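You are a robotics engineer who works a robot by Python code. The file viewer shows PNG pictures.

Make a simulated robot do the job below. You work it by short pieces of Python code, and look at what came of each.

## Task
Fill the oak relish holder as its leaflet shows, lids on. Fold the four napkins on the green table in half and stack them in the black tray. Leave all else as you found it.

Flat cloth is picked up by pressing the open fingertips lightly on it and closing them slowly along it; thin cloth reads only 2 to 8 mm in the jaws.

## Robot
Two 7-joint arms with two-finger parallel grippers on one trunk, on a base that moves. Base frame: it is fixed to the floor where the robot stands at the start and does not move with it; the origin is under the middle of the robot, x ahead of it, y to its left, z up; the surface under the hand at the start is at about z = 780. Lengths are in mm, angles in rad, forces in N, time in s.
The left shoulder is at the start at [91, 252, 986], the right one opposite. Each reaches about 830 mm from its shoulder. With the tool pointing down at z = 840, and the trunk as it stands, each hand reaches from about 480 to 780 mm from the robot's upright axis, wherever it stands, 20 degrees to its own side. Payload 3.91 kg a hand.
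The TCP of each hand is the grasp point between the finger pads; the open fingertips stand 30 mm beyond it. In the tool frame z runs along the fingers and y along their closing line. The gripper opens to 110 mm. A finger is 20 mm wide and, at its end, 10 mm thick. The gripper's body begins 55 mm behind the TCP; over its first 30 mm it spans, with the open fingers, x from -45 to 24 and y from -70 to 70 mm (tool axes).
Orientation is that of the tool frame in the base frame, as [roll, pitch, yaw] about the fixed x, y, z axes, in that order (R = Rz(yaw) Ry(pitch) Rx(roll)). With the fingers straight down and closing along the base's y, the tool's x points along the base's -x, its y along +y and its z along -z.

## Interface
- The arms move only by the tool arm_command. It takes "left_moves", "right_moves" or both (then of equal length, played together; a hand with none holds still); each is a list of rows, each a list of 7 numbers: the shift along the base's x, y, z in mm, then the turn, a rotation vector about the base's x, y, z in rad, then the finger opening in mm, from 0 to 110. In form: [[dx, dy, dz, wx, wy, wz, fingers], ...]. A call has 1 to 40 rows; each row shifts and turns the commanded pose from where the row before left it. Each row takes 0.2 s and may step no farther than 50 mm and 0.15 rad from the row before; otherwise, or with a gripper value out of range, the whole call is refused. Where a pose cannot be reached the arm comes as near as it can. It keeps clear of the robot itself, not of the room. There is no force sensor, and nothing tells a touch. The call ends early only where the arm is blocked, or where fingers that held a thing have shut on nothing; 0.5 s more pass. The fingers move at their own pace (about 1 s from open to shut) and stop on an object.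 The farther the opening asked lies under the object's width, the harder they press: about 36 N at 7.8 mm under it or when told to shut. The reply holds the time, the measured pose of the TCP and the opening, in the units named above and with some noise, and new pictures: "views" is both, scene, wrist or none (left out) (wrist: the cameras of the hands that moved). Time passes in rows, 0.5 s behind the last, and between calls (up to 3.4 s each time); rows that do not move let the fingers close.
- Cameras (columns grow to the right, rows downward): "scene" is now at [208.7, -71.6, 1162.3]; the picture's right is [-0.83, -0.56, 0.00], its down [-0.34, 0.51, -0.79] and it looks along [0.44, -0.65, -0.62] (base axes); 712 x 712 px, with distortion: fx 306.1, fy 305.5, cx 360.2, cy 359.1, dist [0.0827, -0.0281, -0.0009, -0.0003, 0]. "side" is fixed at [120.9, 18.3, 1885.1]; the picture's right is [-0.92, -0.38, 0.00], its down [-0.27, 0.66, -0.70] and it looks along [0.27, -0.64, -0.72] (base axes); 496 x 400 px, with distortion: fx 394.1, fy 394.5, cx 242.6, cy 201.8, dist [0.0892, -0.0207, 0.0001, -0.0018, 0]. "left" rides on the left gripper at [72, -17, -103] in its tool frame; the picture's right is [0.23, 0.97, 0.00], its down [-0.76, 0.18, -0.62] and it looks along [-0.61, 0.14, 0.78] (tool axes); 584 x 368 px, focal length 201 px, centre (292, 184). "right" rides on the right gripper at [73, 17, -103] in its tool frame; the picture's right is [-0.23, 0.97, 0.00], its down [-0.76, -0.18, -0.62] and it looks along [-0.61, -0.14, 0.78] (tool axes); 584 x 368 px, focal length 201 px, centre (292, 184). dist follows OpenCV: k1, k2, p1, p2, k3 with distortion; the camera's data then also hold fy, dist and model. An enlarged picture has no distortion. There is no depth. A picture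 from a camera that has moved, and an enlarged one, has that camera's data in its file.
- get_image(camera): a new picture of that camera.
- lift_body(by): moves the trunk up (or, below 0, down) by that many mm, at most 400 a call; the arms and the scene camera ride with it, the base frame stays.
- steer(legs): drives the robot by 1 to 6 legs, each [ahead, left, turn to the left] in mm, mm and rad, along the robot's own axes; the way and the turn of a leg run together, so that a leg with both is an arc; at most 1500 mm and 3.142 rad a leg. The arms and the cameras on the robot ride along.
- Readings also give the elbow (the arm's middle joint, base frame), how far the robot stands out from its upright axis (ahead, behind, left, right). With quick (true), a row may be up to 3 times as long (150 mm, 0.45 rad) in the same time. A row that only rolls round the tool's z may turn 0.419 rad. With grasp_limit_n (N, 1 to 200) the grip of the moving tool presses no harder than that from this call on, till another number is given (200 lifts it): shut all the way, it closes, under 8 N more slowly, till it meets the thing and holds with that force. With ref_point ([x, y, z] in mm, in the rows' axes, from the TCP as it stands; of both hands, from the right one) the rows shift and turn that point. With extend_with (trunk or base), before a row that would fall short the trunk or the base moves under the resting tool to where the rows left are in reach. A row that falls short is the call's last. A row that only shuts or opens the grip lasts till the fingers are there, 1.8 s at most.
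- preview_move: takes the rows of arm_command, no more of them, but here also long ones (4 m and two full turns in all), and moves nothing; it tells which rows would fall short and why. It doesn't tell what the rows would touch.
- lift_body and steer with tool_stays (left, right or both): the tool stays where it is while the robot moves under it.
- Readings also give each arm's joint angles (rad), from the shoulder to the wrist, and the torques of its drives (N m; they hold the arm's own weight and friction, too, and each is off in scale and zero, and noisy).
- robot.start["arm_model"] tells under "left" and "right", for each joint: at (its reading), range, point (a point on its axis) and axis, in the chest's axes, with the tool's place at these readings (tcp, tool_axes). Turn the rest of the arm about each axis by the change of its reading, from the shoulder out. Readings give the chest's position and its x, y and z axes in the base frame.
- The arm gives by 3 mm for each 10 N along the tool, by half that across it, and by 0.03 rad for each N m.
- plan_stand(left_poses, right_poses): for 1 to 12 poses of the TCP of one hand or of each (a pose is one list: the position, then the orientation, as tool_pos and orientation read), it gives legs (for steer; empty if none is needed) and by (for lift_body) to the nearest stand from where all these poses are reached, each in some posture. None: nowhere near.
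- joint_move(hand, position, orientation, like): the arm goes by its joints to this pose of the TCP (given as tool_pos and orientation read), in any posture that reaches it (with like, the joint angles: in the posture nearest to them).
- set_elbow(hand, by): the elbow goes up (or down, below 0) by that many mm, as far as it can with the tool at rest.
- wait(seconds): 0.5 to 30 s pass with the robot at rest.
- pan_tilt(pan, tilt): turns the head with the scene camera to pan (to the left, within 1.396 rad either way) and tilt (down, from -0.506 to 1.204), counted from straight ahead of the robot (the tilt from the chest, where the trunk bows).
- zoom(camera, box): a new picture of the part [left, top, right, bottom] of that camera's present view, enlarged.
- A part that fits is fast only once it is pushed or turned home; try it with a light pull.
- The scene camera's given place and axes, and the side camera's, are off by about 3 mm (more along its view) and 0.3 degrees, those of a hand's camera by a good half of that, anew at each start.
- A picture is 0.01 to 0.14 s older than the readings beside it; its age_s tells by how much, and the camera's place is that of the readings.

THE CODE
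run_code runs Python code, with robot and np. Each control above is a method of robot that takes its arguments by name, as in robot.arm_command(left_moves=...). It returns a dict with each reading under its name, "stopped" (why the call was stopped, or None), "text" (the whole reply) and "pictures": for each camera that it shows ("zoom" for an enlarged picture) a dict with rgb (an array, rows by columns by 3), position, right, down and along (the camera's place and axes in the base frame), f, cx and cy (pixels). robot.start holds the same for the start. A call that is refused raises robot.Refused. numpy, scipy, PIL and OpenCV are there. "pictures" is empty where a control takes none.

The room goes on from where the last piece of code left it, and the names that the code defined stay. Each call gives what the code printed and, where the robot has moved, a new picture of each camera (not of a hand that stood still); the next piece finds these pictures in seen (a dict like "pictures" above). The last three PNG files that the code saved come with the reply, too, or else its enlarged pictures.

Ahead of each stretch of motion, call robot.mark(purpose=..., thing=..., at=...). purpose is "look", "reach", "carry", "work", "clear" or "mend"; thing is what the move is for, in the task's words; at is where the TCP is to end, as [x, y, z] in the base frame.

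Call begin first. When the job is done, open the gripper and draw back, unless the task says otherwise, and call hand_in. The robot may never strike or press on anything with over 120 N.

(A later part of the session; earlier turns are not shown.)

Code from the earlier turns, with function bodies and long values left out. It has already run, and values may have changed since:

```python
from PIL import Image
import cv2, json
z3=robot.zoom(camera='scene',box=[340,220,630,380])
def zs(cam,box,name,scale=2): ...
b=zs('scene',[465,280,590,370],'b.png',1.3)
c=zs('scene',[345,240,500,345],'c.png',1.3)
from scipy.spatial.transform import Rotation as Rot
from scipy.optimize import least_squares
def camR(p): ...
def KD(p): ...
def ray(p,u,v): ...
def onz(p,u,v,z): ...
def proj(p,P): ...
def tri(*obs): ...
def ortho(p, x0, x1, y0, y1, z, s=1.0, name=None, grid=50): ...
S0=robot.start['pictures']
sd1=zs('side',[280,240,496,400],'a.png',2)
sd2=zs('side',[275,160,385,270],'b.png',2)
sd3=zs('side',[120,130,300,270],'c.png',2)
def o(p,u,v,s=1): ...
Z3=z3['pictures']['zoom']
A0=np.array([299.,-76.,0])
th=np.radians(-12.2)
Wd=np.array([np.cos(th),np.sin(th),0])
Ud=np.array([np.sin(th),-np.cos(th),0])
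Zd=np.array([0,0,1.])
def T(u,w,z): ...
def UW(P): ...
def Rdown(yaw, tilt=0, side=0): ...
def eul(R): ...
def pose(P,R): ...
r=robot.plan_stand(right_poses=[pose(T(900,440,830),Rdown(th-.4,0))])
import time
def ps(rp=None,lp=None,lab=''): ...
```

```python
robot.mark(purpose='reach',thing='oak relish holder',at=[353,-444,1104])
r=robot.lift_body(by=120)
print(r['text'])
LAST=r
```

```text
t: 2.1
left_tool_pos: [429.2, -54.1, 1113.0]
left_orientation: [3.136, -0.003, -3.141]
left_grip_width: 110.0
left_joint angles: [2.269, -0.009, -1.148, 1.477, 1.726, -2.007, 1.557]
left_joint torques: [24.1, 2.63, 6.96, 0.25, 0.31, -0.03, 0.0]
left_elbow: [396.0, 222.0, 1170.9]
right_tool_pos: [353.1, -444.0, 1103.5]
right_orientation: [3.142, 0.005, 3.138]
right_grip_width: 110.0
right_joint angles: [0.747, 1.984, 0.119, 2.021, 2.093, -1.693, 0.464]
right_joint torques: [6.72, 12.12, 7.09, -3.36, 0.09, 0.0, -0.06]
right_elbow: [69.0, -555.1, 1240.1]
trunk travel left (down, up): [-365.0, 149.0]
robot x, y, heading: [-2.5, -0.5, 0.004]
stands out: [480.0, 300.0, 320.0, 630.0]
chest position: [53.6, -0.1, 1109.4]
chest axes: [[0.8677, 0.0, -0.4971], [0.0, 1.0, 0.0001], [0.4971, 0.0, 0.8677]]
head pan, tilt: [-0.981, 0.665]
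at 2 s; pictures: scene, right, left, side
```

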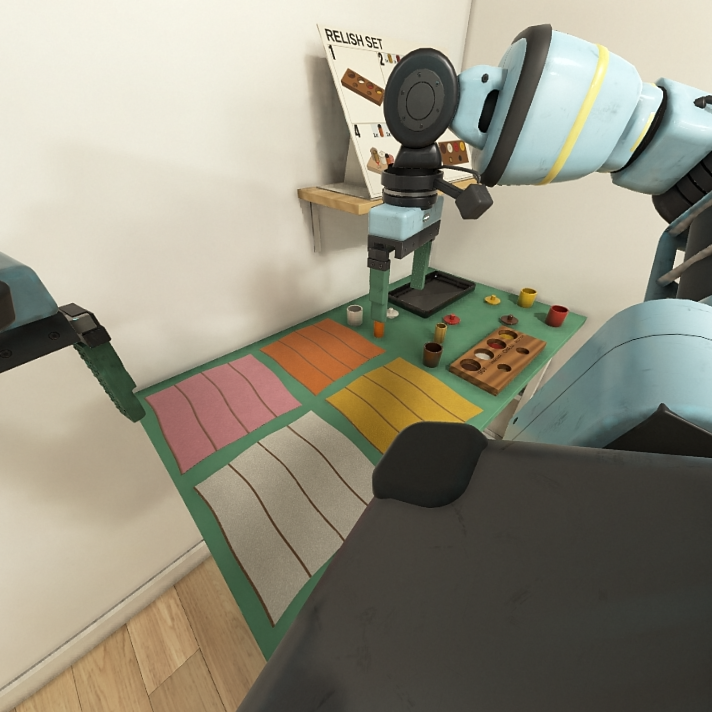

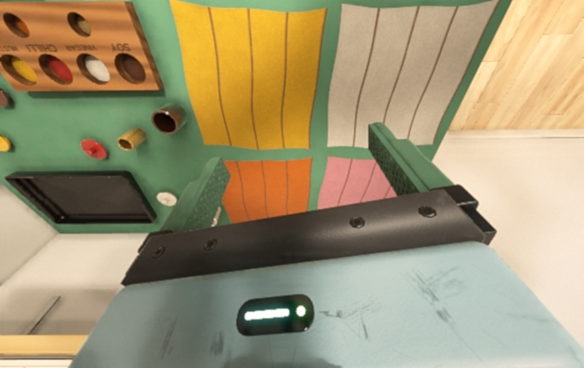

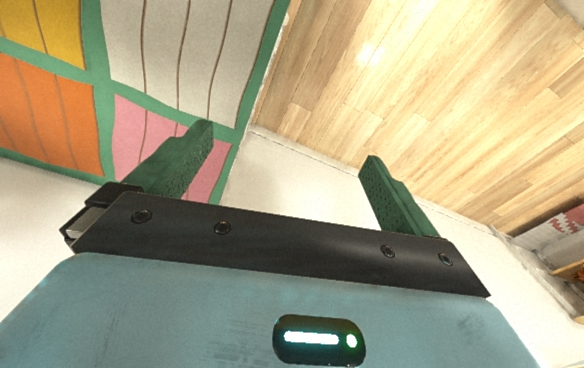

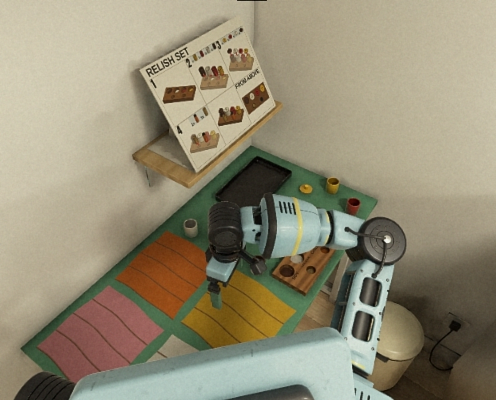

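```python
S1=dict(seen)
AM=robot.start['arm_model']
def chest(r): 
    C=np.array(r['chest axes']).T; U,_,Vt=np.linalg.svd(C); return np.array(r['chest position']),U@Vt
def fk(hand,q,ch):
    m=AM[hand]; R=np.eye(3); t=np.zeros(3); pts=[];axs=[]
    for i in range(7):
        p=np.array(m['point'][i]); a=np.array(m['axis'][i]); a=a/np.linalg.norm(a)
        pts.append(R@p+t); axs.append(R@a)
        Ri=Rot.from_rotvec(a*(q[i]-m['at'][i])).as_matrix()
        t=R@(p-Ri@p)+t; R=R@Ri
    tcp=R@np.array(m['tcp'])+t; Rt=R@np.array(m['tool_axes']).T
    c,C=ch
    return C@tcp+c, C@Rt, np.array(pts)@C.T+c, np.array(axs)@C.T
def toolR(r,hand): return Rot.from_euler('xyz',r[hand+'_orientation']).as_matrix()
for h in('left','right'):
    P,R,pts,_=fk(h,LAST[h+'_joint angles'],chest(LAST)); print(h,P,LAST[h+'_tool_pos'],np.round(R,3).tolist()); print(pts)
ortho(S1['right'],100,900,-1100,0,778,1.0,'a.png',100);
ortho(S0['right'],100,900,-1100,0,778,1.0,'b.png',100);
ortho(S1['scene'],100,900,-1100,0,778,1.0,'c.png',100);
```

```text
left [ 428.9  -54.3 1112.8] [429.2, -54.1, 1113.0] [[-1.0, 0.002, -0.002], [0.002, 1.0, 0.006], [0.002, 0.006, -1.0]]
[[  71.   181.9 1099.5]
 [  71.   251.9 1099.5]
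 [ 169.2  251.  1117.2]
 [ 396.1  221.6 1170.5]
 [ 426.9  134.5 1215.7]
 [ 429.3  -55.3 1302.7]
 [ 429.2  -55.  1247.8]]
right [ 352.8 -443.7 1103. ] [353.1, -444.0, 1103.5] [[-1.0, 0.003, 0.004], [0.003, 1.0, 0.001], [-0.004, 0.001, -1.0]]
[[  71.  -182.1 1099.4]
 [  71.  -252.1 1099.4]
 [  62.  -343.5 1138.5]
 [  69.2 -555.5 1239.5]
 [ 166.4 -536.2 1266.8]
 [ 352.  -444.  1293.1]
 [ 352.3 -444.  1238.1]]
at 2 s; pictures: a.png, b.png, c.png
```

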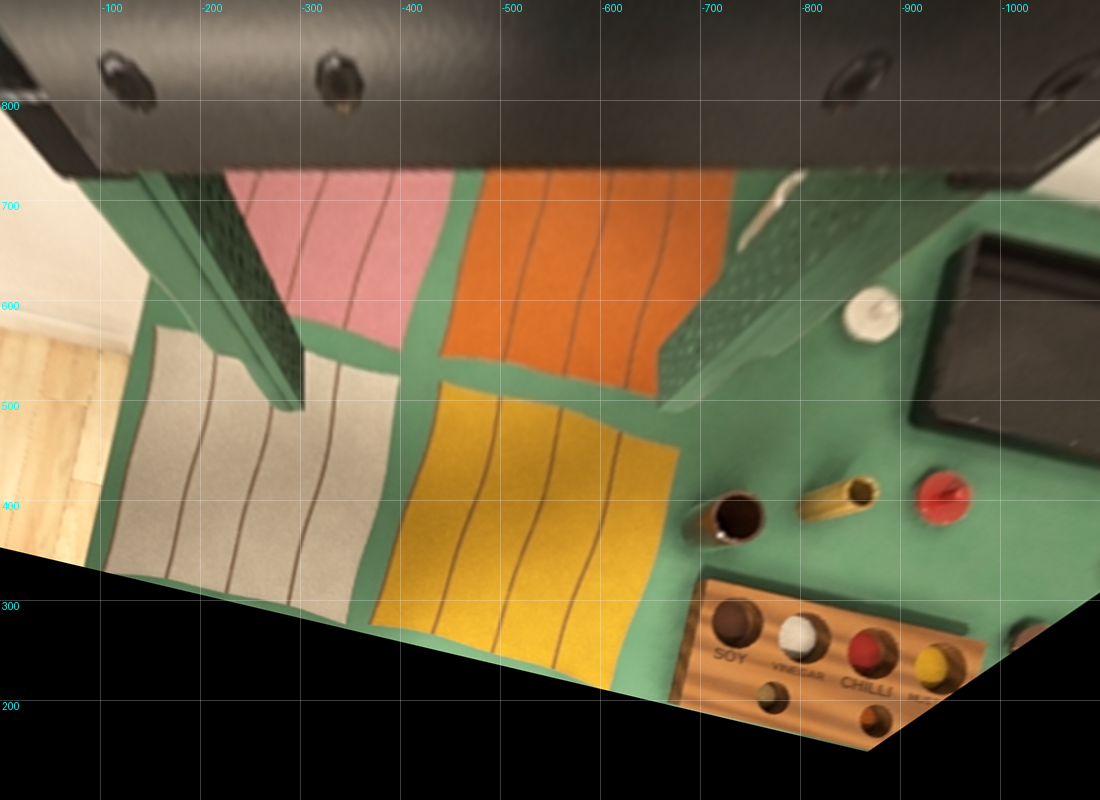

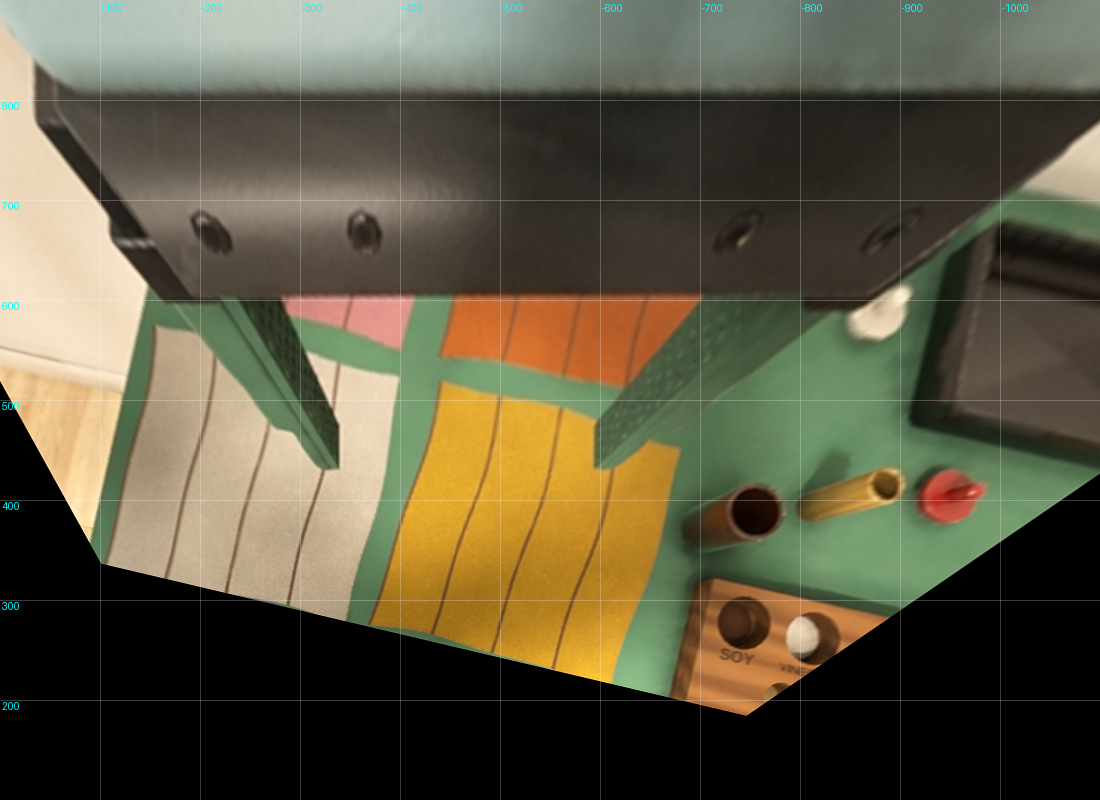

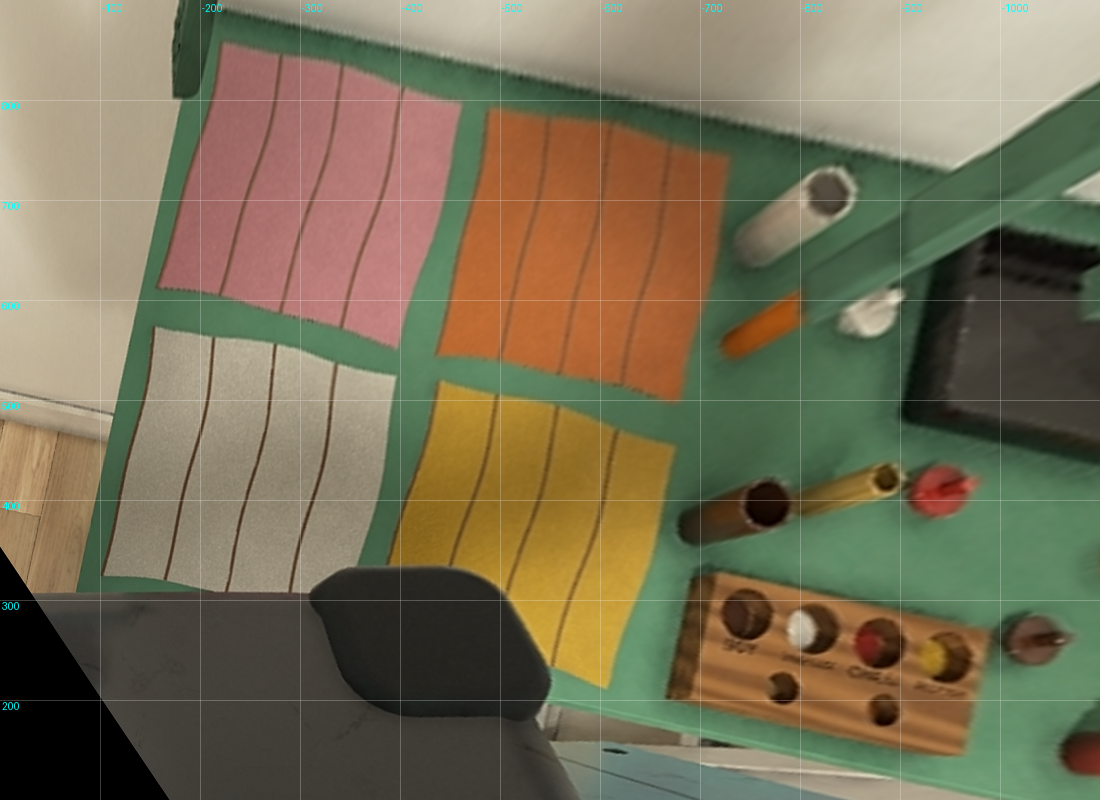

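```python
for u in (0,200,292,400,583): print(onz(S1['left'],u,0,0),onz(S1['left'],u,0,250))
a=zs('left',[180,0,400,200],'a.png',1.5)
b=zs('scene',[470,330,600,460],'b.png',1)
c=zs('side',[0,300,130,400],'c.png',1.5)
```

```text
[  569.2 -1344.3     0. ] [  525.7 -1082.7   250. ]
[ 367.3 -481.7    0. ] [ 365.2 -397.4  250. ]
[273.7 -82.    0. ] [290.9 -79.8 250. ]
[163.2 389.7   0. ] [203.1 295.  250. ]
[ -25.4 1195.1    0. ] [ 53.3 934.9 250. ]
at 2 s; pictures: a.png, b.png, c.png
```

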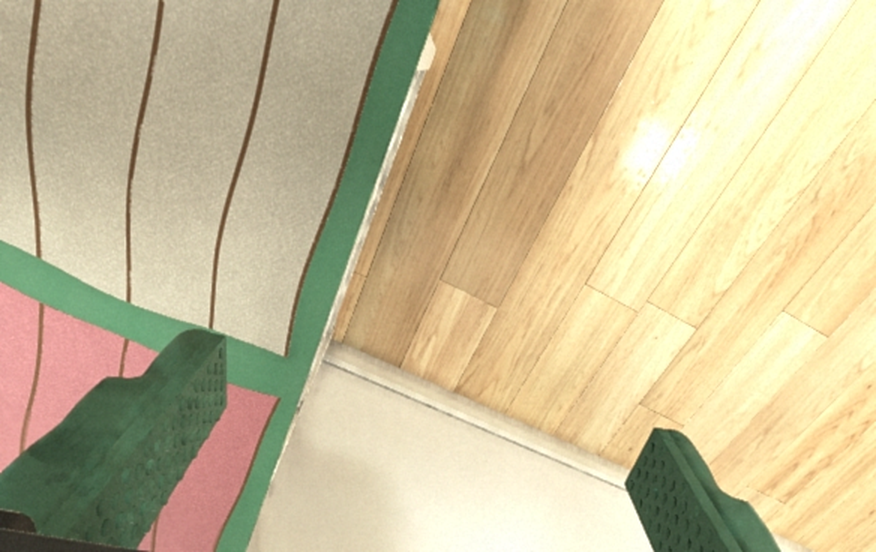

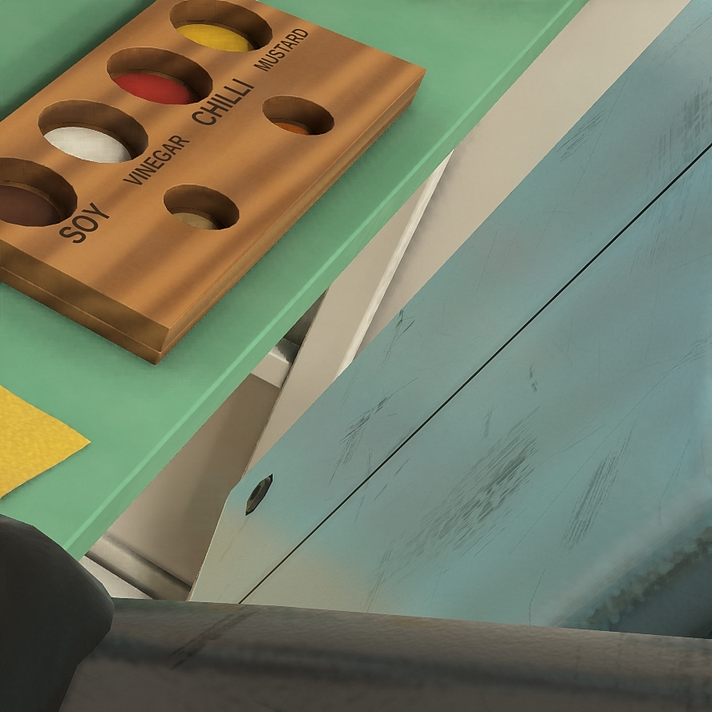

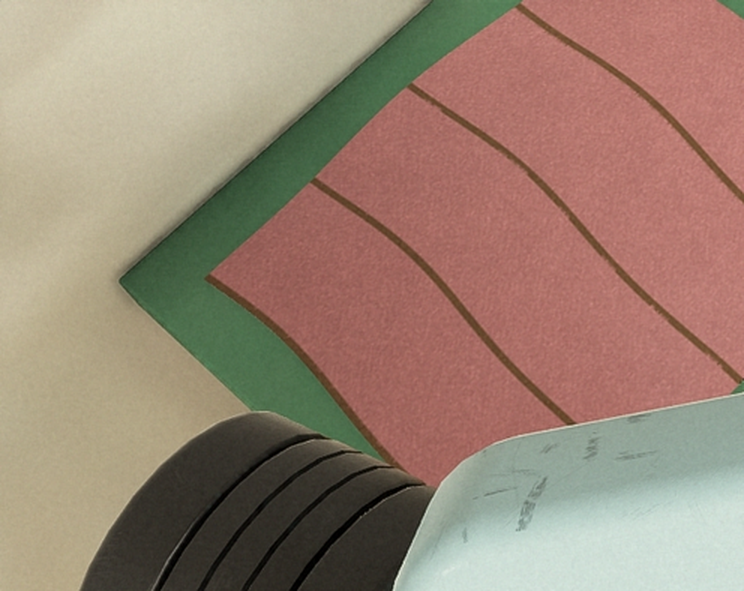

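```python
print('foot',UW(onz(*o(a,428,55,1.5),10)))
CH0=chest(LAST)
def chest_at(u,w,psi_deg,dz=0):
    hd=th-np.radians(psi_deg); Rz=Rot.from_euler('z',hd).as_matrix()
    return Rz@CH0[0]+T(u,w,dz), Rz@CH0[1]
LIM=np.array(AM['right']['range'])
def ik(hand,P,R,ch,q0,wq=0.02,el=None):
    q0=np.clip(np.array(q0,float),LIM[:,0]+1e-3,LIM[:,1]-1e-3)
    def f(q):
        p,Rt,pts,_=fk(hand,q,ch)
        e=[(p-P)/100,Rot.from_matrix(Rt@R.T).as_rotvec()*2,wq*(q-q0)]
        m=np.minimum(q-LIM[:,0],LIM[:,1]-q); e.append(0.1*np.clip(0.25-m,0,None))
        return np.concatenate(e)
    s=least_squares(f,q0,bounds=(LIM[:,0],LIM[:,1]),max_nfev=60)
    p,Rt,pts,_=fk(hand,s.x,ch)
    return s.x,np.linalg.norm(p-P),np.linalg.norm(Rot.from_matrix(Rt@R.T).as_rotvec()),pts
def RT(psi,tilt=0,side=0): return Rdown(th-np.radians(psi),np.radians(tilt),np.radians(side))
OBJ=dict(bp=(378,-703),tube=(393,-812),shaker=(555,-735),wp=(655,-757),wl=(583,-858),rl=(403,-928),bl=(255,-1015),yl=(331,-1125),rp=(140,-1080),yp=(238,-1160),
 H0=(275,-720),H1=(261,-783),H2=(247,-846),H3=(233,-909),h0=(203,-755),h1=(181,-852))
for k,v in OBJ.items(): print(k,UW([*v,0])[:2],end='; ')
print()
np.set_printoptions(precision=2,suppress=True,linewidth=160)
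for st in [(440,-160,28),(440,-160,15)]:
    ch=chest_at(*st); print(st)
    for hand,lst in [('right',[('rp',60,0),('yp',90,12),('H3',70,12),('H2',70,0),('H0',60,0),('h0',60,0),('h1',60,0),('bp',20,0),('yl',60,0),('wp',0,20),('wl',0,20),('shaker',0,0)]),('left',[('wp',30,15),('wl',45,15),('shaker',40,0),('H1',70,15),('h1',70,0),('H0',70,0)])]:
        for k,psi,tl in lst:
            q,e,er,pts=ik(hand,np.array([*OBJ[k],835.]),RT(psi,tl),ch,LAST[hand+'_joint angles'])
            print(hand,k,psi,tl,q,round(e,1),round(er,3),'elbow',UW(pts[3]).round(0))
```

```text
foot [ 5.8 50.1 10. ]
bp [596.1 209.7]; tube [699.5 247.4]; shaker [590.  389.5]; wp [590.4 491.9]; wl [704.3 442.8]; rl [810.8 281.7]; bl [927.1 155.4]; yl [1018.5  253. ]; rp [1014.9   56.8]; yp [1072.4  169.5]; H0 [634.5 112.6]; H1 [699.1 112.3]; H2 [763.6 111.9]; H3 [828.1 111.5]; h0 [684.   49.7]; h1 [783.4  48.7]; 
(440, -160, 28)
right rp 60 0 [-0.3   2.24  0.27  1.88  1.89 -0.84  1.12] 0.0 0.0 elbow [1004. -180. 1224.]
right yp 90 12 [-0.66  2.4   0.66  1.46  1.75 -1.01  1.68] 0.0 0.0 elbow [ 998.  -95. 1176.]
right H3 70 12 [-0.73  2.42  0.92  2.23  1.32 -1.21  2.25] 0.1 0.0 elbow [ 995.  -83. 1166.]
right H2 70 0 [-0.81  2.48  1.04  2.21  1.5  -1.15  2.24] 0.1 0.0 elbow [ 987.  -60. 1152.]
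right H0 60 0 [-1.15  2.57  1.41  2.31  1.34 -1.32  2.32] 32.1 0.147 elbow [ 972.  -30. 1065.]
right h0 60 0 [-1.01  2.57  1.23  2.45  1.34 -1.34  2.45] 0.3 0.001 elbow [ 973.  -29. 1100.]
right h1 60 0 [-0.63  2.38  0.8   2.4   1.43 -1.04  2.11] 0.1 0.001 elbow [ 999. -104. 1185.]
right bp 20 0 [-1.15  2.57  1.43  2.15  1.36 -1.13  1.46] 78.2 0.332 elbow [ 972.  -30. 1065.]
right yl 60 0 [-0.9   2.56  1.    1.12  1.92 -1.2   1.  ] 0.1 0.0 elbow [ 976.  -35. 1128.]
right wp 0 20 [-1.15  2.57  1.41  1.81  1.08 -0.61  0.91] 209.8 0.538 elbow [ 972.  -30. 1065.]
right wl 0 20 [-1.15  2.57  1.43  1.71  1.17 -0.74  0.77] 123.6 0.381 elbow [ 972.  -30. 1065.]
right shaker 0 0 [-1.15  2.57  1.45  1.89  1.36 -0.86  0.87] 160.9 0.572 elbow [ 972.  -30. 1066.]
left wp 30 15 [ 1.88  0.5  -1.48  1.35  1.2  -1.34  0.84] 0.0 0.0 elbow [ 275.  349. 1039.]
left wl 45 15 [ 1.91  0.2  -1.51  1.11  1.25 -1.3   0.64] 0.0 0.0 elbow [ 373.  327. 1042.]
left shaker 40 0 [ 1.86  0.47 -1.45  1.52  1.36 -1.57  0.83] 0.0 0.0 elbow [ 284.  346. 1031.]
left H1 70 15 [ 1.89  0.03 -1.66  1.92  1.11 -1.45  1.18] 0.0 0.0 elbow [ 422.  300. 1030.]
left h1 70 0 [ 1.86 -0.37 -1.6   1.34  1.35 -1.58  0.99] 0.1 0.0 elbow [ 519.  208. 1030.]
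left H0 70 0 [ 1.85  0.11 -1.6   1.98  1.33 -1.62  1.14] 0.0 0.0 elbow [ 397.  310. 1018.]
(440, -160, 15)
right rp 60 0 [ 0.53  1.82 -0.45  2.04  1.61 -1.08  1.19] 0.0 0.0 elbow [1023. -216. 1170.]
right yp 90 12 [ 1.04  1.12 -0.42  1.68  0.99 -1.75  1.56] 0.0 0.0 elbow [1013. -136.  978.]
right H3 70 12 [-0.43  2.22  0.52  2.43  1.24 -1.11  2.4 ] 0.1 0.001 elbow [ 999.  -42. 1201.]
right H2 70 0 [-0.48  2.33  0.6   2.41  1.45 -0.94  2.41] 0.1 0.001 elbow [ 980.   -8. 1210.]
right H0 60 0 [-0.98  2.57  1.21  2.4   1.37 -1.31  2.63] 0.2 0.001 elbow [ 931.   87. 1111.]
right h0 60 0 [-0.83  2.43  0.99  2.51  1.4  -1.2   2.56] 19.5 0.09 elbow [ 962.   49. 1141.]
right h1 60 0 [-0.38  2.16  0.45  2.51  1.41 -0.98  2.14] 12.4 0.057 elbow [1007.  -63. 1199.]
right bp 20 0 [-1.15  2.57  1.44  2.13  1.39 -1.34  1.66] 26.0 0.12 elbow [ 929.   86. 1066.]
right yl 60 0 [ 1.37  0.92 -0.67  1.43  1.12 -1.77  1.05] 0.0 0.0 elbow [994. -51. 976.]
right wp 0 20 [-1.15  2.57  1.43  1.68  1.13 -0.8   0.97] 114.9 0.376 elbow [ 929.   86. 1065.]
right wl 0 20 [-1.15  2.57  1.45  1.57  1.21 -1.    0.83] 38.1 0.149 elbow [ 929.   86. 1066.]
right shaker 0 0 [-1.15  2.57  1.48  1.77  1.42 -1.09  0.95] 83.9 0.352 elbow [ 929.   86. 1067.]
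left wp 30 15 [ 1.92  0.09 -1.52  0.95  1.26 -1.29  0.63] 0.0 0.0 elbow [ 302.  292. 1045.]
left wl 45 15 [ 1.93 -0.29 -1.54  0.53  1.35 -1.23  0.32] 0.2 0.001 elbow [ 413.  238. 1051.]
left shaker 40 0 [ 1.9   0.1  -1.5   1.18  1.38 -1.55  0.65] 0.0 0.0 elbow [ 297.  292. 1038.]
left H1 70 15 [ 1.88 -0.2  -1.67  1.73  1.14 -1.41  1.  ] 0.0 0.0 elbow [ 387.  252. 1031.]
left h1 70 0 [ 1.76 -0.4  -1.57  1.43  1.23 -1.49  0.86] 36.2 0.171 elbow [ 439.  202. 1004.]
left H0 70 0 [ 1.88 -0.12 -1.63  1.79  1.36 -1.58  0.96] 0.0 0.0 elbow [ 365.  264. 1028.]
at 2 s; pictures: none, as the robot has not moved
```

```python
def leg_to(x,y,h,frm):
    x0,y0,h0=frm; d=np.array([x-x0,y-y0]); c,s=np.cos(h0),np.sin(h0); d=np.array([c*d[0]+s*d[1],-s*d[0]+c*d[1]]); t=h-h0
    if abs(t)>1e-4:
        M=np.array([[np.sin(t),-(1-np.cos(t))],[1-np.cos(t),np.sin(t)]])/t; d=np.linalg.solve(M,d)
    return [float(d[0]),float(d[1]),float(t)]
tg=T(425,-190,0); hd=th-np.radians(28)
legs=[[0,-230,0],leg_to(tg[0],tg[1],hd,(0,-230,0))]
print(tg,hd,legs)
robot.mark(purpose='reach',thing='oak relish holder',at=[7,-1018,1104])
r=robot.steer(legs=legs); print(r['text'])
r=robot.pan_tilt(pan=-0.33,tilt=0.45); LAST=r; print(r['text'])
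print(UW([*r['robot x, y, heading'][:2],0]))
```

```text
[  23.48 -451.25    0.  ] -0.7016223593017205 [[0, -230, 0], [100.12380302925943, -203.86206607641304, -0.7016223593017205]]
t: 7.1
left_tool_pos: [314.7, -771.6, 1113.8]
left_orientation: [3.136, -0.002, 2.435]
left_grip_width: 110.0
left_joint angles: [2.271, -0.01, -1.147, 1.475, 1.728, -2.007, 1.557]
left_joint torques: [23.17, 3.11, 6.78, 0.35, 0.21, 0.03, -0.04]
left_elbow: [469.2, -540.0, 1171.0]
right_tool_pos: [3.8, -1018.4, 1104.4]
right_orientation: [-3.141, 0.007, 2.431]
right_grip_width: 110.0
right_joint angles: [0.749, 1.986, 0.12, 2.019, 2.093, -1.695, 0.463]
right_joint torques: [6.1, 11.48, 6.31, -3.12, 0.0, 0.05, -0.04]
right_elbow: [-284.1, -917.9, 1240.1]
trunk travel left (down, up): [-364.0, 151.0]
robot x, y, heading: [22.8, -448.1, -0.709]
stands out: [480.0, 300.0, 320.0, 630.0]
chest position: [64.6, -486.7, 1109.5]
chest axes: [[0.66, -0.5634, -0.497], [0.6493, 0.7605, 0.0002], [0.3779, -0.3229, 0.8677]]
head pan, tilt: [-0.981, 0.665]
t: 8.5
left_tool_pos: [314.8, -771.7, 1113.8]
left_orientation: [3.136, -0.002, 2.435]
left_grip_width: 110.0
left_joint angles: [2.271, -0.01, -1.147, 1.475, 1.728, -2.009, 1.557]
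left_joint torques: [23.81, 2.92, 6.75, 0.32, 0.22, 0.04, -0.05]
left_elbow: [468.9, -541.1, 1170.9]
right_tool_pos: [3.8, -1018.5, 1104.5]
right_orientation: [-3.14, 0.007, 2.431]
right_grip_width: 110.0
right_joint angles: [0.749, 1.986, 0.12, 2.019, 2.093, -1.695, 0.463]
right_joint torques: [6.37, 11.05, 6.41, -3.24, 0.03, -0.01, 0.02]
right_elbow: [-283.8, -918.9, 1239.9]
trunk travel left (down, up): [-364.0, 151.0]
robot x, y, heading: [22.8, -448.3, -0.709]
stands out: [480.0, 300.0, 320.0, 630.0]
chest position: [64.7, -486.7, 1109.5]
chest axes: [[0.6598, -0.5636, -0.497], [0.6495, 0.7604, 0.0], [0.3779, -0.3228, 0.8677]]
head pan, tilt: [-0.332, 0.45]
[ 422.26 -191.29    0.  ]
at 9 s; pictures: scene, right, left, side
```

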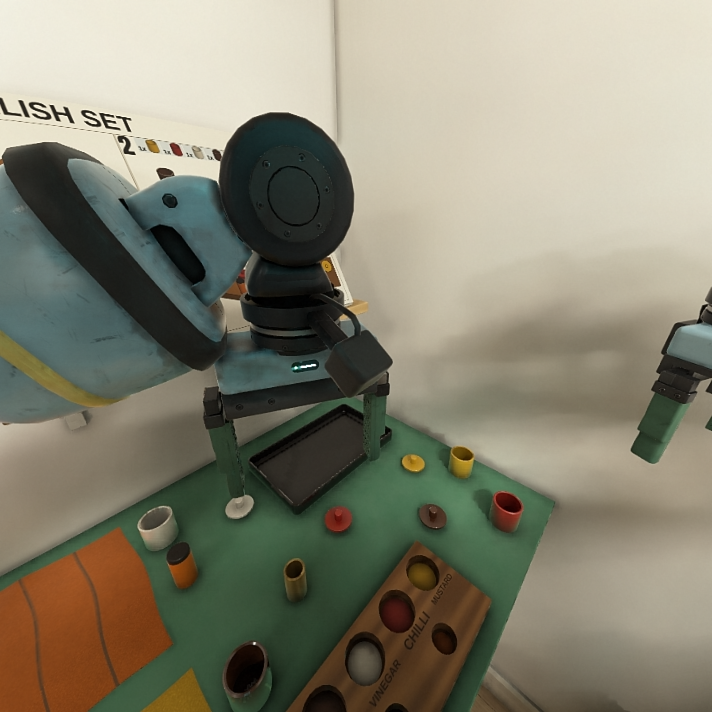

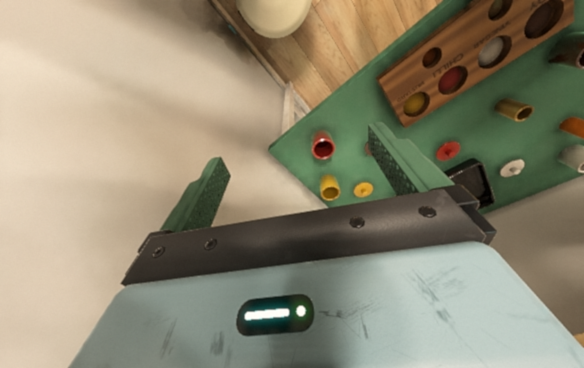

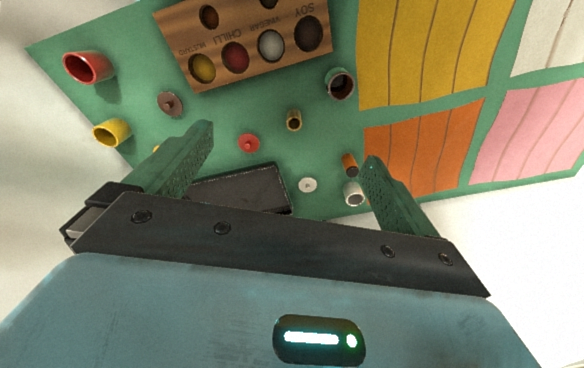

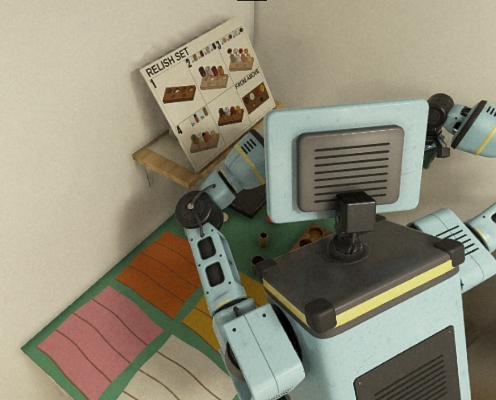

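```python
S2=dict(seen)
print({k:v for k,v in S2['scene'].items() if k!='rgb'})
robot.mark(purpose='look',thing='oak relish holder',at=LAST['right_tool_pos'])
r=robot.pan_tilt(pan=-0.33,tilt=0.95); LAST=r
print({k:v for k,v in r['pictures']['scene'].items() if k!='rgb'})
```

```text
{'position': array([ 167.6, -613.9, 1302. ]), 'right': array([-0.86, -0.51,  0.  ]), 'down': array([-0.22,  0.38, -0.9 ]), 'along': array([ 0.46, -0.78, -0.44]), 'f': 306.1, 'cx': 360.2, 'cy': 359.1, 'fy': 305.5, 'dist': array([ 0.08, -0.03, -0.  , -0.  ,  0.  ]), 'model': 'radial', 'age_s': 0.039}
{'position': array([ 158.1, -597.4, 1260.2]), 'right': array([-0.86, -0.51,  0.  ]), 'down': array([-0.41,  0.7 , -0.58]), 'along': array([ 0.3 , -0.5 , -0.81]), 'f': 306.1, 'cx': 360.2, 'cy': 359.1, 'fy': 305.5, 'dist': array([ 0.08, -0.03, -0.  , -0.  ,  0.  ]), 'model': 'radial', 'age_s': 0.038}
at 10 s; pictures: scene, side
```

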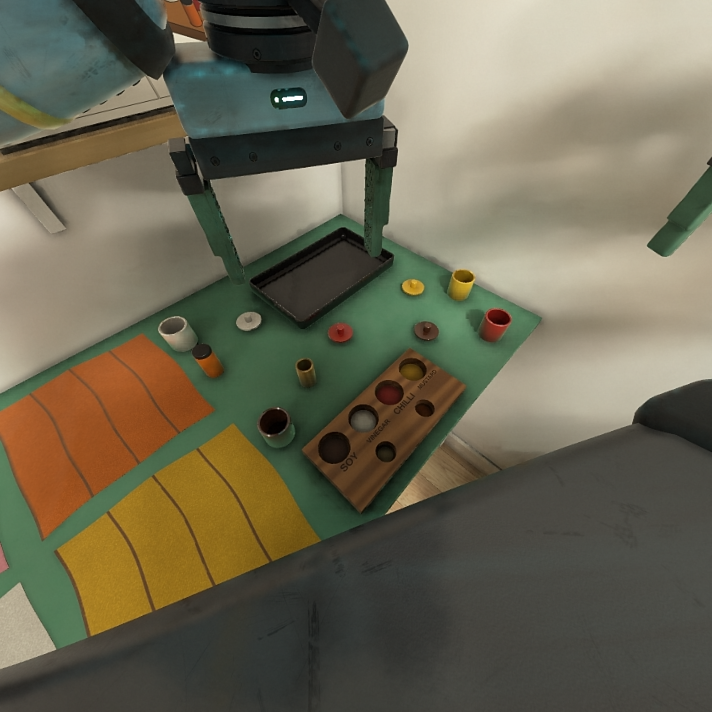

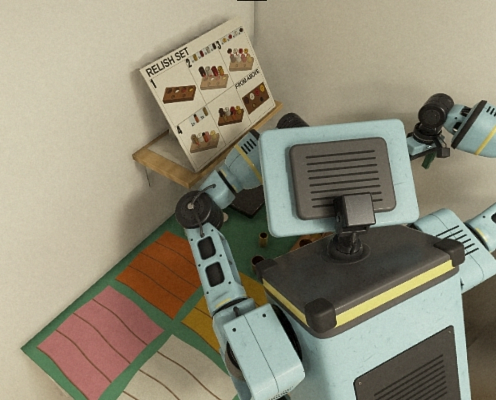

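```python
from scipy.ndimage import map_coordinates, gaussian_filter, gaussian_filter1d
def cur(cam): return robot.get_image(camera=cam)['pictures'][cam]
def look(cam,P,rad,base=None):
    base=base or cur(cam); H,W=base['rgb'].shape[:2]
    P=np.array(P,float); pts=[P+rad*np.array([np.cos(a),np.sin(a),0]) for a in np.arange(8)*np.pi/4]
    uv=proj(base,pts); lo=uv.min(0); hi=uv.max(0); c=(lo+hi)/2
    k=max((hi[0]-lo[0])/W,(hi[1]-lo[1])/H,1/6.); k=min(k,1)
    hw,hh=k*W/2,k*H/2
    c=np.clip(c,[hw,hh],[W-hw,H-hh])
    return robot.zoom(camera=cam,box=[int(c[0]-hw),int(c[1]-hh),int(c[0]+hw),int(c[1]+hh)])['pictures']['zoom']
def patch(p,c,half,s=5):
    return ortho(p,c[0]-half,c[0]+half,c[1]-half,c[1]+half,c[2],s,grid=0)
def circ(c,r,ang,n=None):
    if n is None: e1,e2=np.array([1.,0,0]),np.array([0,1.,0])
    else:
        n=np.array(n)/np.linalg.norm(n); e1=np.array([1.,0,0])-n[0]*n; e1/=np.linalg.norm(e1); e2=np.cross(n,e1)
    r=np.asarray(r,float)
    return np.array(c)+r[...,None]*(np.cos(ang)[...,None]*e1+np.sin(ang)[...,None]*e2)
def edges(p,c,r,band,N=72,sig=0.25,mask=None):
    ang=np.arange(N)*2*np.pi/N; rr=np.arange(r-band,r+band+1e-6,0.05)
    img=p['rgb'].astype(float); H,W=img.shape[:2]; prof=0
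    for da in (-.02,-.01,0,.01,.02):
        A,Rr=np.meshgrid(ang+da,rr,indexing='ij')
        uv=proj(p,circ(c,Rr,A).reshape(-1,3))
        prof=prof+np.stack([map_coordinates(img[...,k],[uv[:,1],uv[:,0]],order=1,mode='nearest') for k in range(3)],-1).reshape(N,len(rr),3)/5
    g=np.linalg.norm(gaussian_filter1d(np.sqrt(prof+10),sig/0.05,axis=1,order=1,mode='nearest'),axis=2)
    i=g.argmax(1); P=circ(c,rr[i],ang); uv=proj(p,P)
    ok=(i>1)&(i<len(rr)-2)&(uv[:,0]>2)&(uv[:,0]<W-3)&(uv[:,1]>2)&(uv[:,1]<H-3)
    if mask is not None: ok&=mask(ang)
    return P[ok],g.max(1)[ok]
def ransac_circle(P,r0,dr,tol=0.3,it=600,fixr=False):
    rng=np.random.default_rng(0); X=P[:,:2]; best=None
    for _ in range(it):
        a,b,c=X[rng.choice(len(X),3,replace=False)]
        M=2*np.array([b-a,c-a])
        if abs(np.linalg.det(M))<1e-3: continue
        cc=np.linalg.solve(M,[b@b-a@a,c@c-a@a]); r=np.linalg.norm(a-cc)
        if abs(r-r0)>dr: continue
        d=abs(np.linalg.norm(X-cc,axis=1)-r); sc=np.clip(1-(d/tol)**2,0,None).sum()
        if best is None or sc>best[0]: best=(sc,cc,r,d<tol)
    _,cc,r,inl=best
    for _ in range(2):
        s=least_squares(lambda x:np.linalg.norm(X[inl]-x[:2],axis=1)-(r0 if fixr else x[2]),[*cc,r]); cc=s.x[:2]; r=r0 if fixr else s.x[2]
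        inl=abs(np.linalg.norm(X-cc,axis=1)-r)<tol
    return cc,r,inl
def fitc(p,c,r,bands=(6,1.5,0.7),dr=2.0,mask=None,s=5,half=None):
    c=np.array(c,float); r0=r
    for bnd in bands:
        P,g=edges(p,c,r,bnd,mask=mask); cc,r,inl=ransac_circle(P,r0,dr); c[:2]=cc
    half=half or int(r0+10); im=patch(p,c,half,s).copy()
    for q,k in zip(P,inl):
        cv2.circle(im,(int(round((c[1]+half-q[1])*s)),int(round((c[0]+half-q[0])*s))),1,(0,255,0) if k else (255,0,255),-1)
    cv2.drawMarker(im,(int(half*s),int(half*s)),(0,255,255),cv2.MARKER_CROSS,8)
    return dict(c=c,r=r,n=int(inl.sum()),im=im,o=np.array(p['position']))
def sheet(rows,name):
    rows=[np.hstack([cv2.copyMakeBorder(i,0,max(j.shape[0] for j in r)-i.shape[0],0,2,0) for i in r]) for r in rows]
    W=max(r.shape[1] for r in rows)
    Image.fromarray(np.vstack([cv2.copyMakeBorder(r,0,2,0,W-r.shape[1],0) for r in rows])).save(name)
ZP={}
rows=[]
for cam in ('scene','left','right'):
    b=cur(cam); row=[]
    for k in ('H0','H1','H2','H3','h0','h1'):
        c=[*OBJ[k],803.]; ZP[cam,k]=look(cam,c,38,b); row.append(patch(ZP[cam,k],c,36,3))
    rows.append(row)
sheet(rows,'a.png')
rows=[]
for cam in ('scene','left','right'):
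    b=cur(cam); row=[]
    for k,z in (('bp',830),('wp',830),('rp',830),('yp',830),('tube',840),('shaker',840)):
        c=[*OBJ[k],z]; ZP[cam,k]=look(cam,c,45,b); row.append(patch(ZP[cam,k],c,36,3))
    rows.append(row)
sheet(rows,'b.png')
rows=[]
for cam in ('scene','left','right'):
    b=cur(cam); row=[]
    for k in ('bl','wl','rl','yl'):
        c=[*OBJ[k],788.]; ZP[cam,k]=look(cam,c,45,b); row.append(patch(ZP[cam,k],c,36,3))
    rows.append(row)
sheet(rows,'c.png')
```

```text
at 10 s; pictures: a.png, b.png, c.png
```

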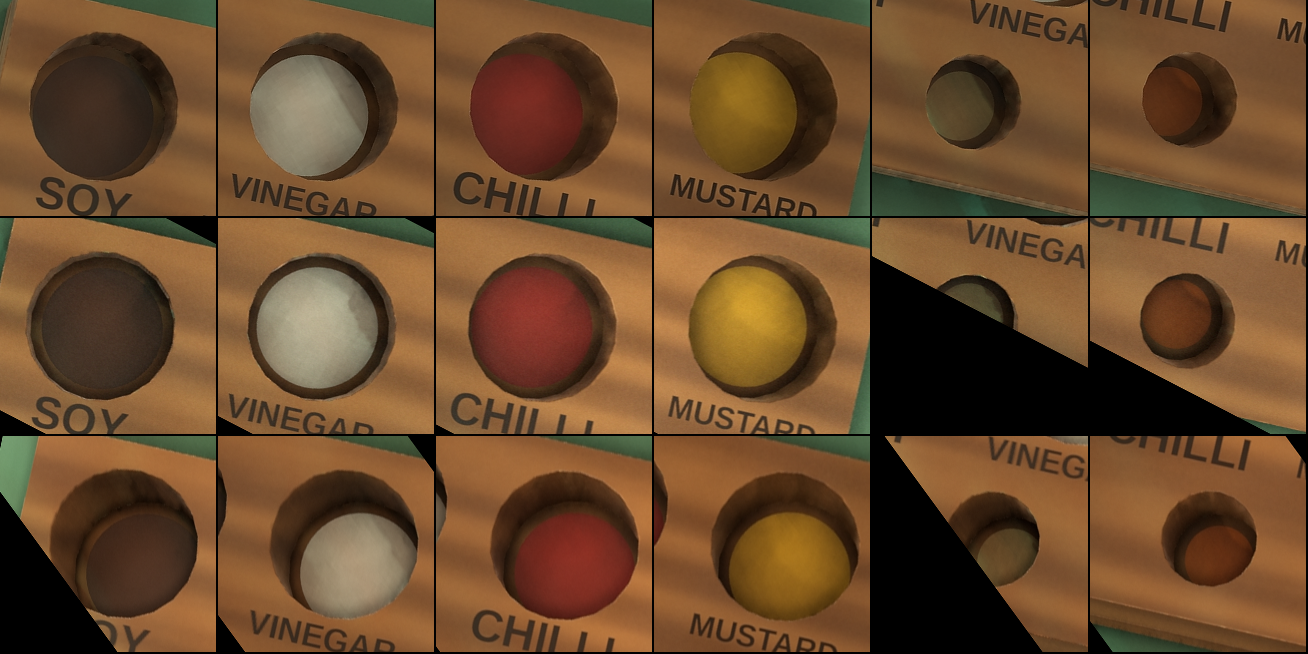

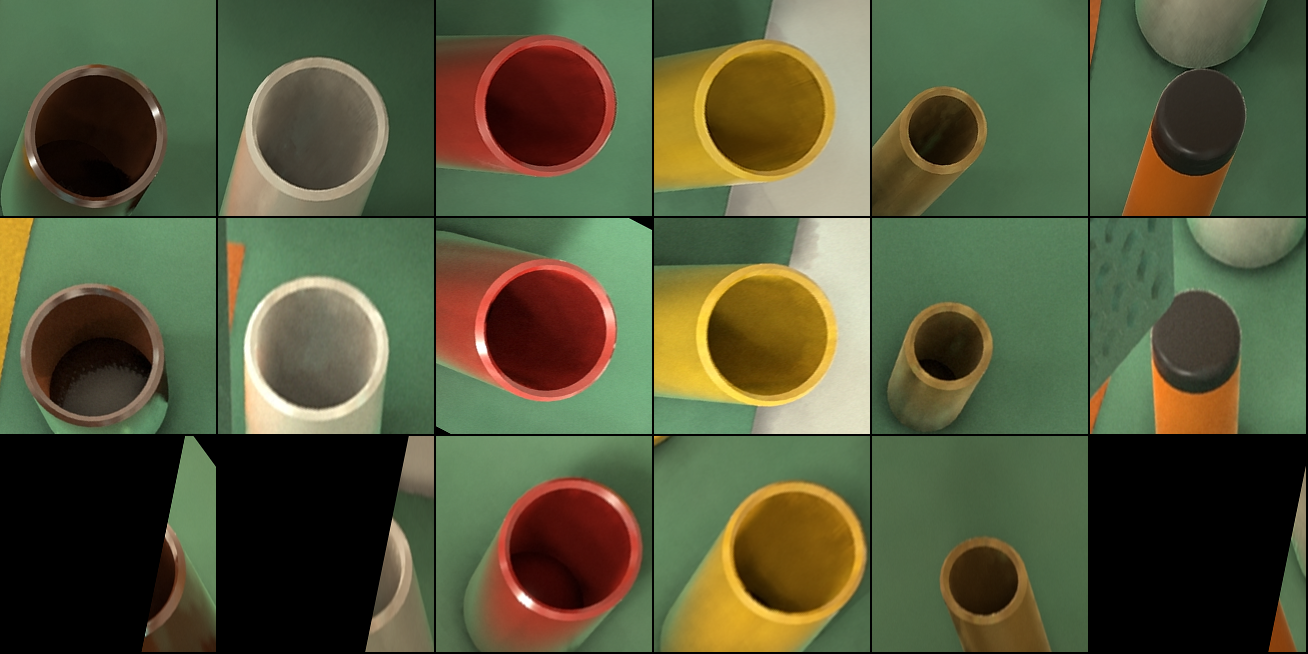

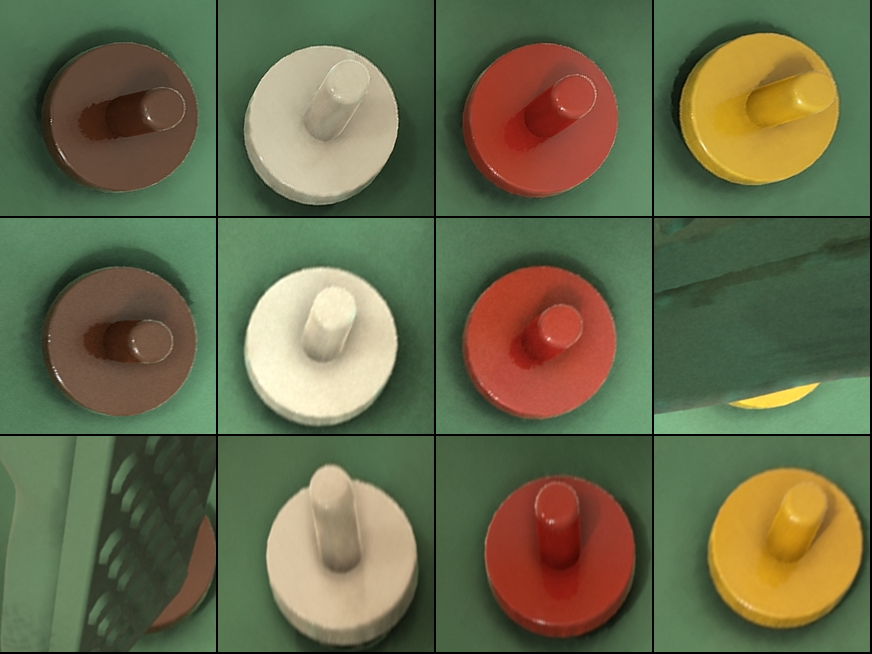

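```python
F={}
rows=[]
for cam in ('scene','left','right'):
    row=[]
    off={'scene':(0,1),'left':(0,2),'right':(0,-5)}[cam]
    for k in ('H0','H1','H2','H3','h0','h1'):
        r0=24.5 if k[0]=='H' else 15.7
        try:
            f=fitc(ZP[cam,k],[OBJ[k][0]+off[0]+(2 if k[0]=='h' else 0),OBJ[k][1]+off[1]+(1 if k[0]=='h' else 0),803],r0,bands=(2.5,1.0,0.6),dr=1,s=3,half=35); F[cam,k]=f; row.append(f['im']); print(cam,k,f['c'],round(f['r'],2),f['n'])
        except Exception as e: print(cam,k,e)
    rows.append(row)
sheet(rows,'a.png')
rows=[]
init={('scene','bp'):(97,136),('scene','wp'):(100,129),('scene','rp'):(110,106),('scene','yp'):(111,111),('scene','tube'):(72,130),
('left','bp'):(93,137),('left','wp'):(98,131),('left','rp'):(110,112),('left','yp'):(112,117),('left','tube'):(77,128),('right','rp'):(135,113),('right','yp'):(142,117),('right','tube'):(112,144)}
row=[]
for (cam,k),(px,py) in init.items():
    z=840 if k=='tube' else 830
    f=fitc(ZP[cam,k],[OBJ[k][0]+36-py/3,OBJ[k][1]+36-px/3,z],11.6 if k=='tube' else 20.2,bands=(1.6,.8,.6),dr=1,s=3,half=32); F[cam,k]=f; row.append(f['im']); print(cam,k,f['c'],round(f['r'],2),f['n'])
sheet([row[:5],row[5:10],row[10:]],'b.png')
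def tri2(fs):
    A=np.zeros((3,3));b=np.zeros(3);rs=[]
    for f in fs:
        d=f['c']-f['o'];d/=np.linalg.norm(d);M=np.eye(3)-np.outer(d,d);A+=M;b+=M@f['o'];rs.append((f['o'],M))
    X=np.linalg.solve(A,b); return X,[round(float(np.linalg.norm(M@(X-o_))),1) for o_,M in rs]
for k in ('H1','H2','H3','rp','yp','tube'): print(k,tri2([F[c_,k] for c_ in ('scene','left','right')]))
```

```text
scene H0 [ 275.64 -718.42  803.  ] 24.67 68
scene H1 [ 261.52 -782.12  803.  ] 24.67 69
scene H2 [ 247.57 -845.8   803.  ] 24.59 70
scene H3 [ 233.61 -909.35  803.  ] 24.55 69
scene h0 [ 205.16 -752.66  803.  ] 15.82 68
scene h1 [ 183.95 -849.05  803.  ] 15.75 68
left H0 [ 274.4  -717.85  803.  ] 23.79 72
left H1 [ 260.57 -780.15  803.  ] 23.67 64
left H2 [ 246.57 -845.3   803.  ] 24.61 69
left H3 [ 232.37 -909.05  803.  ] 24.62 67
left h0 [ 205.47 -751.58  803.  ] 14.71 29
left h1 [ 182.87 -848.37  803.  ] 15.8 67
right H0 [ 275.33 -725.09  803.  ] 24.61 62
right H1 [ 260.93 -788.91  803.  ] 24.68 72
right H2 [ 246.64 -852.72  803.  ] 24.6 71
right H3 [ 232.27 -916.57  803.  ] 24.64 72
right h0 [ 204.67 -758.96  803.  ] 15.71 48
right h1 [ 182.89 -855.57  803.  ] 15.78 72
scene bp [ 368.79 -698.8   830.  ] 20.29 72
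scene wp [ 648.23 -753.89  830.  ] 20.37 69
scene rp [  140.86 -1080.34   830.  ] 20.1 72
scene yp [  237.24 -1160.76   830.  ] 20.07 72
scene tube [ 385.73 -799.6   840.  ] 11.58 72
left bp [ 368.34 -697.59  830.  ] 20.3 72
left wp [ 647.73 -753.69  830.  ] 20.29 70
left rp [  138.78 -1080.47   830.  ] 20.12 72
left yp [  235.14 -1161.57   830.  ] 20.09 72
left tube [ 386.5  -801.45  840.  ] 11.51 72
right rp [  138.47 -1088.55   830.  ] 20.19 72
right yp [  235.3  -1170.56   830.  ] 20.24 72
right tube [ 380.95 -813.    840.  ] 11.44 72
H1 (array([ 262.7 , -783.91,  797.7 ]), [0.3, 3.8, 3.5])
H2 (array([ 248.47, -849.06,  797.38]), [0.3, 3.0, 3.0])
H3 (array([ 234.16, -913.79,  797.  ]), [0.5, 2.9, 2.9])
rp (array([  139.37, -1088.  ,   824.13]), [1.4, 3.1, 2.8])
yp (array([  237.34, -1171.13,   823.51]), [1.7, 3.0, 3.1])
tube (array([ 393.08, -806.  ,  826.92]), [0.2, 2.8, 3.0])
at 10 s; pictures: a.png, b.png
```

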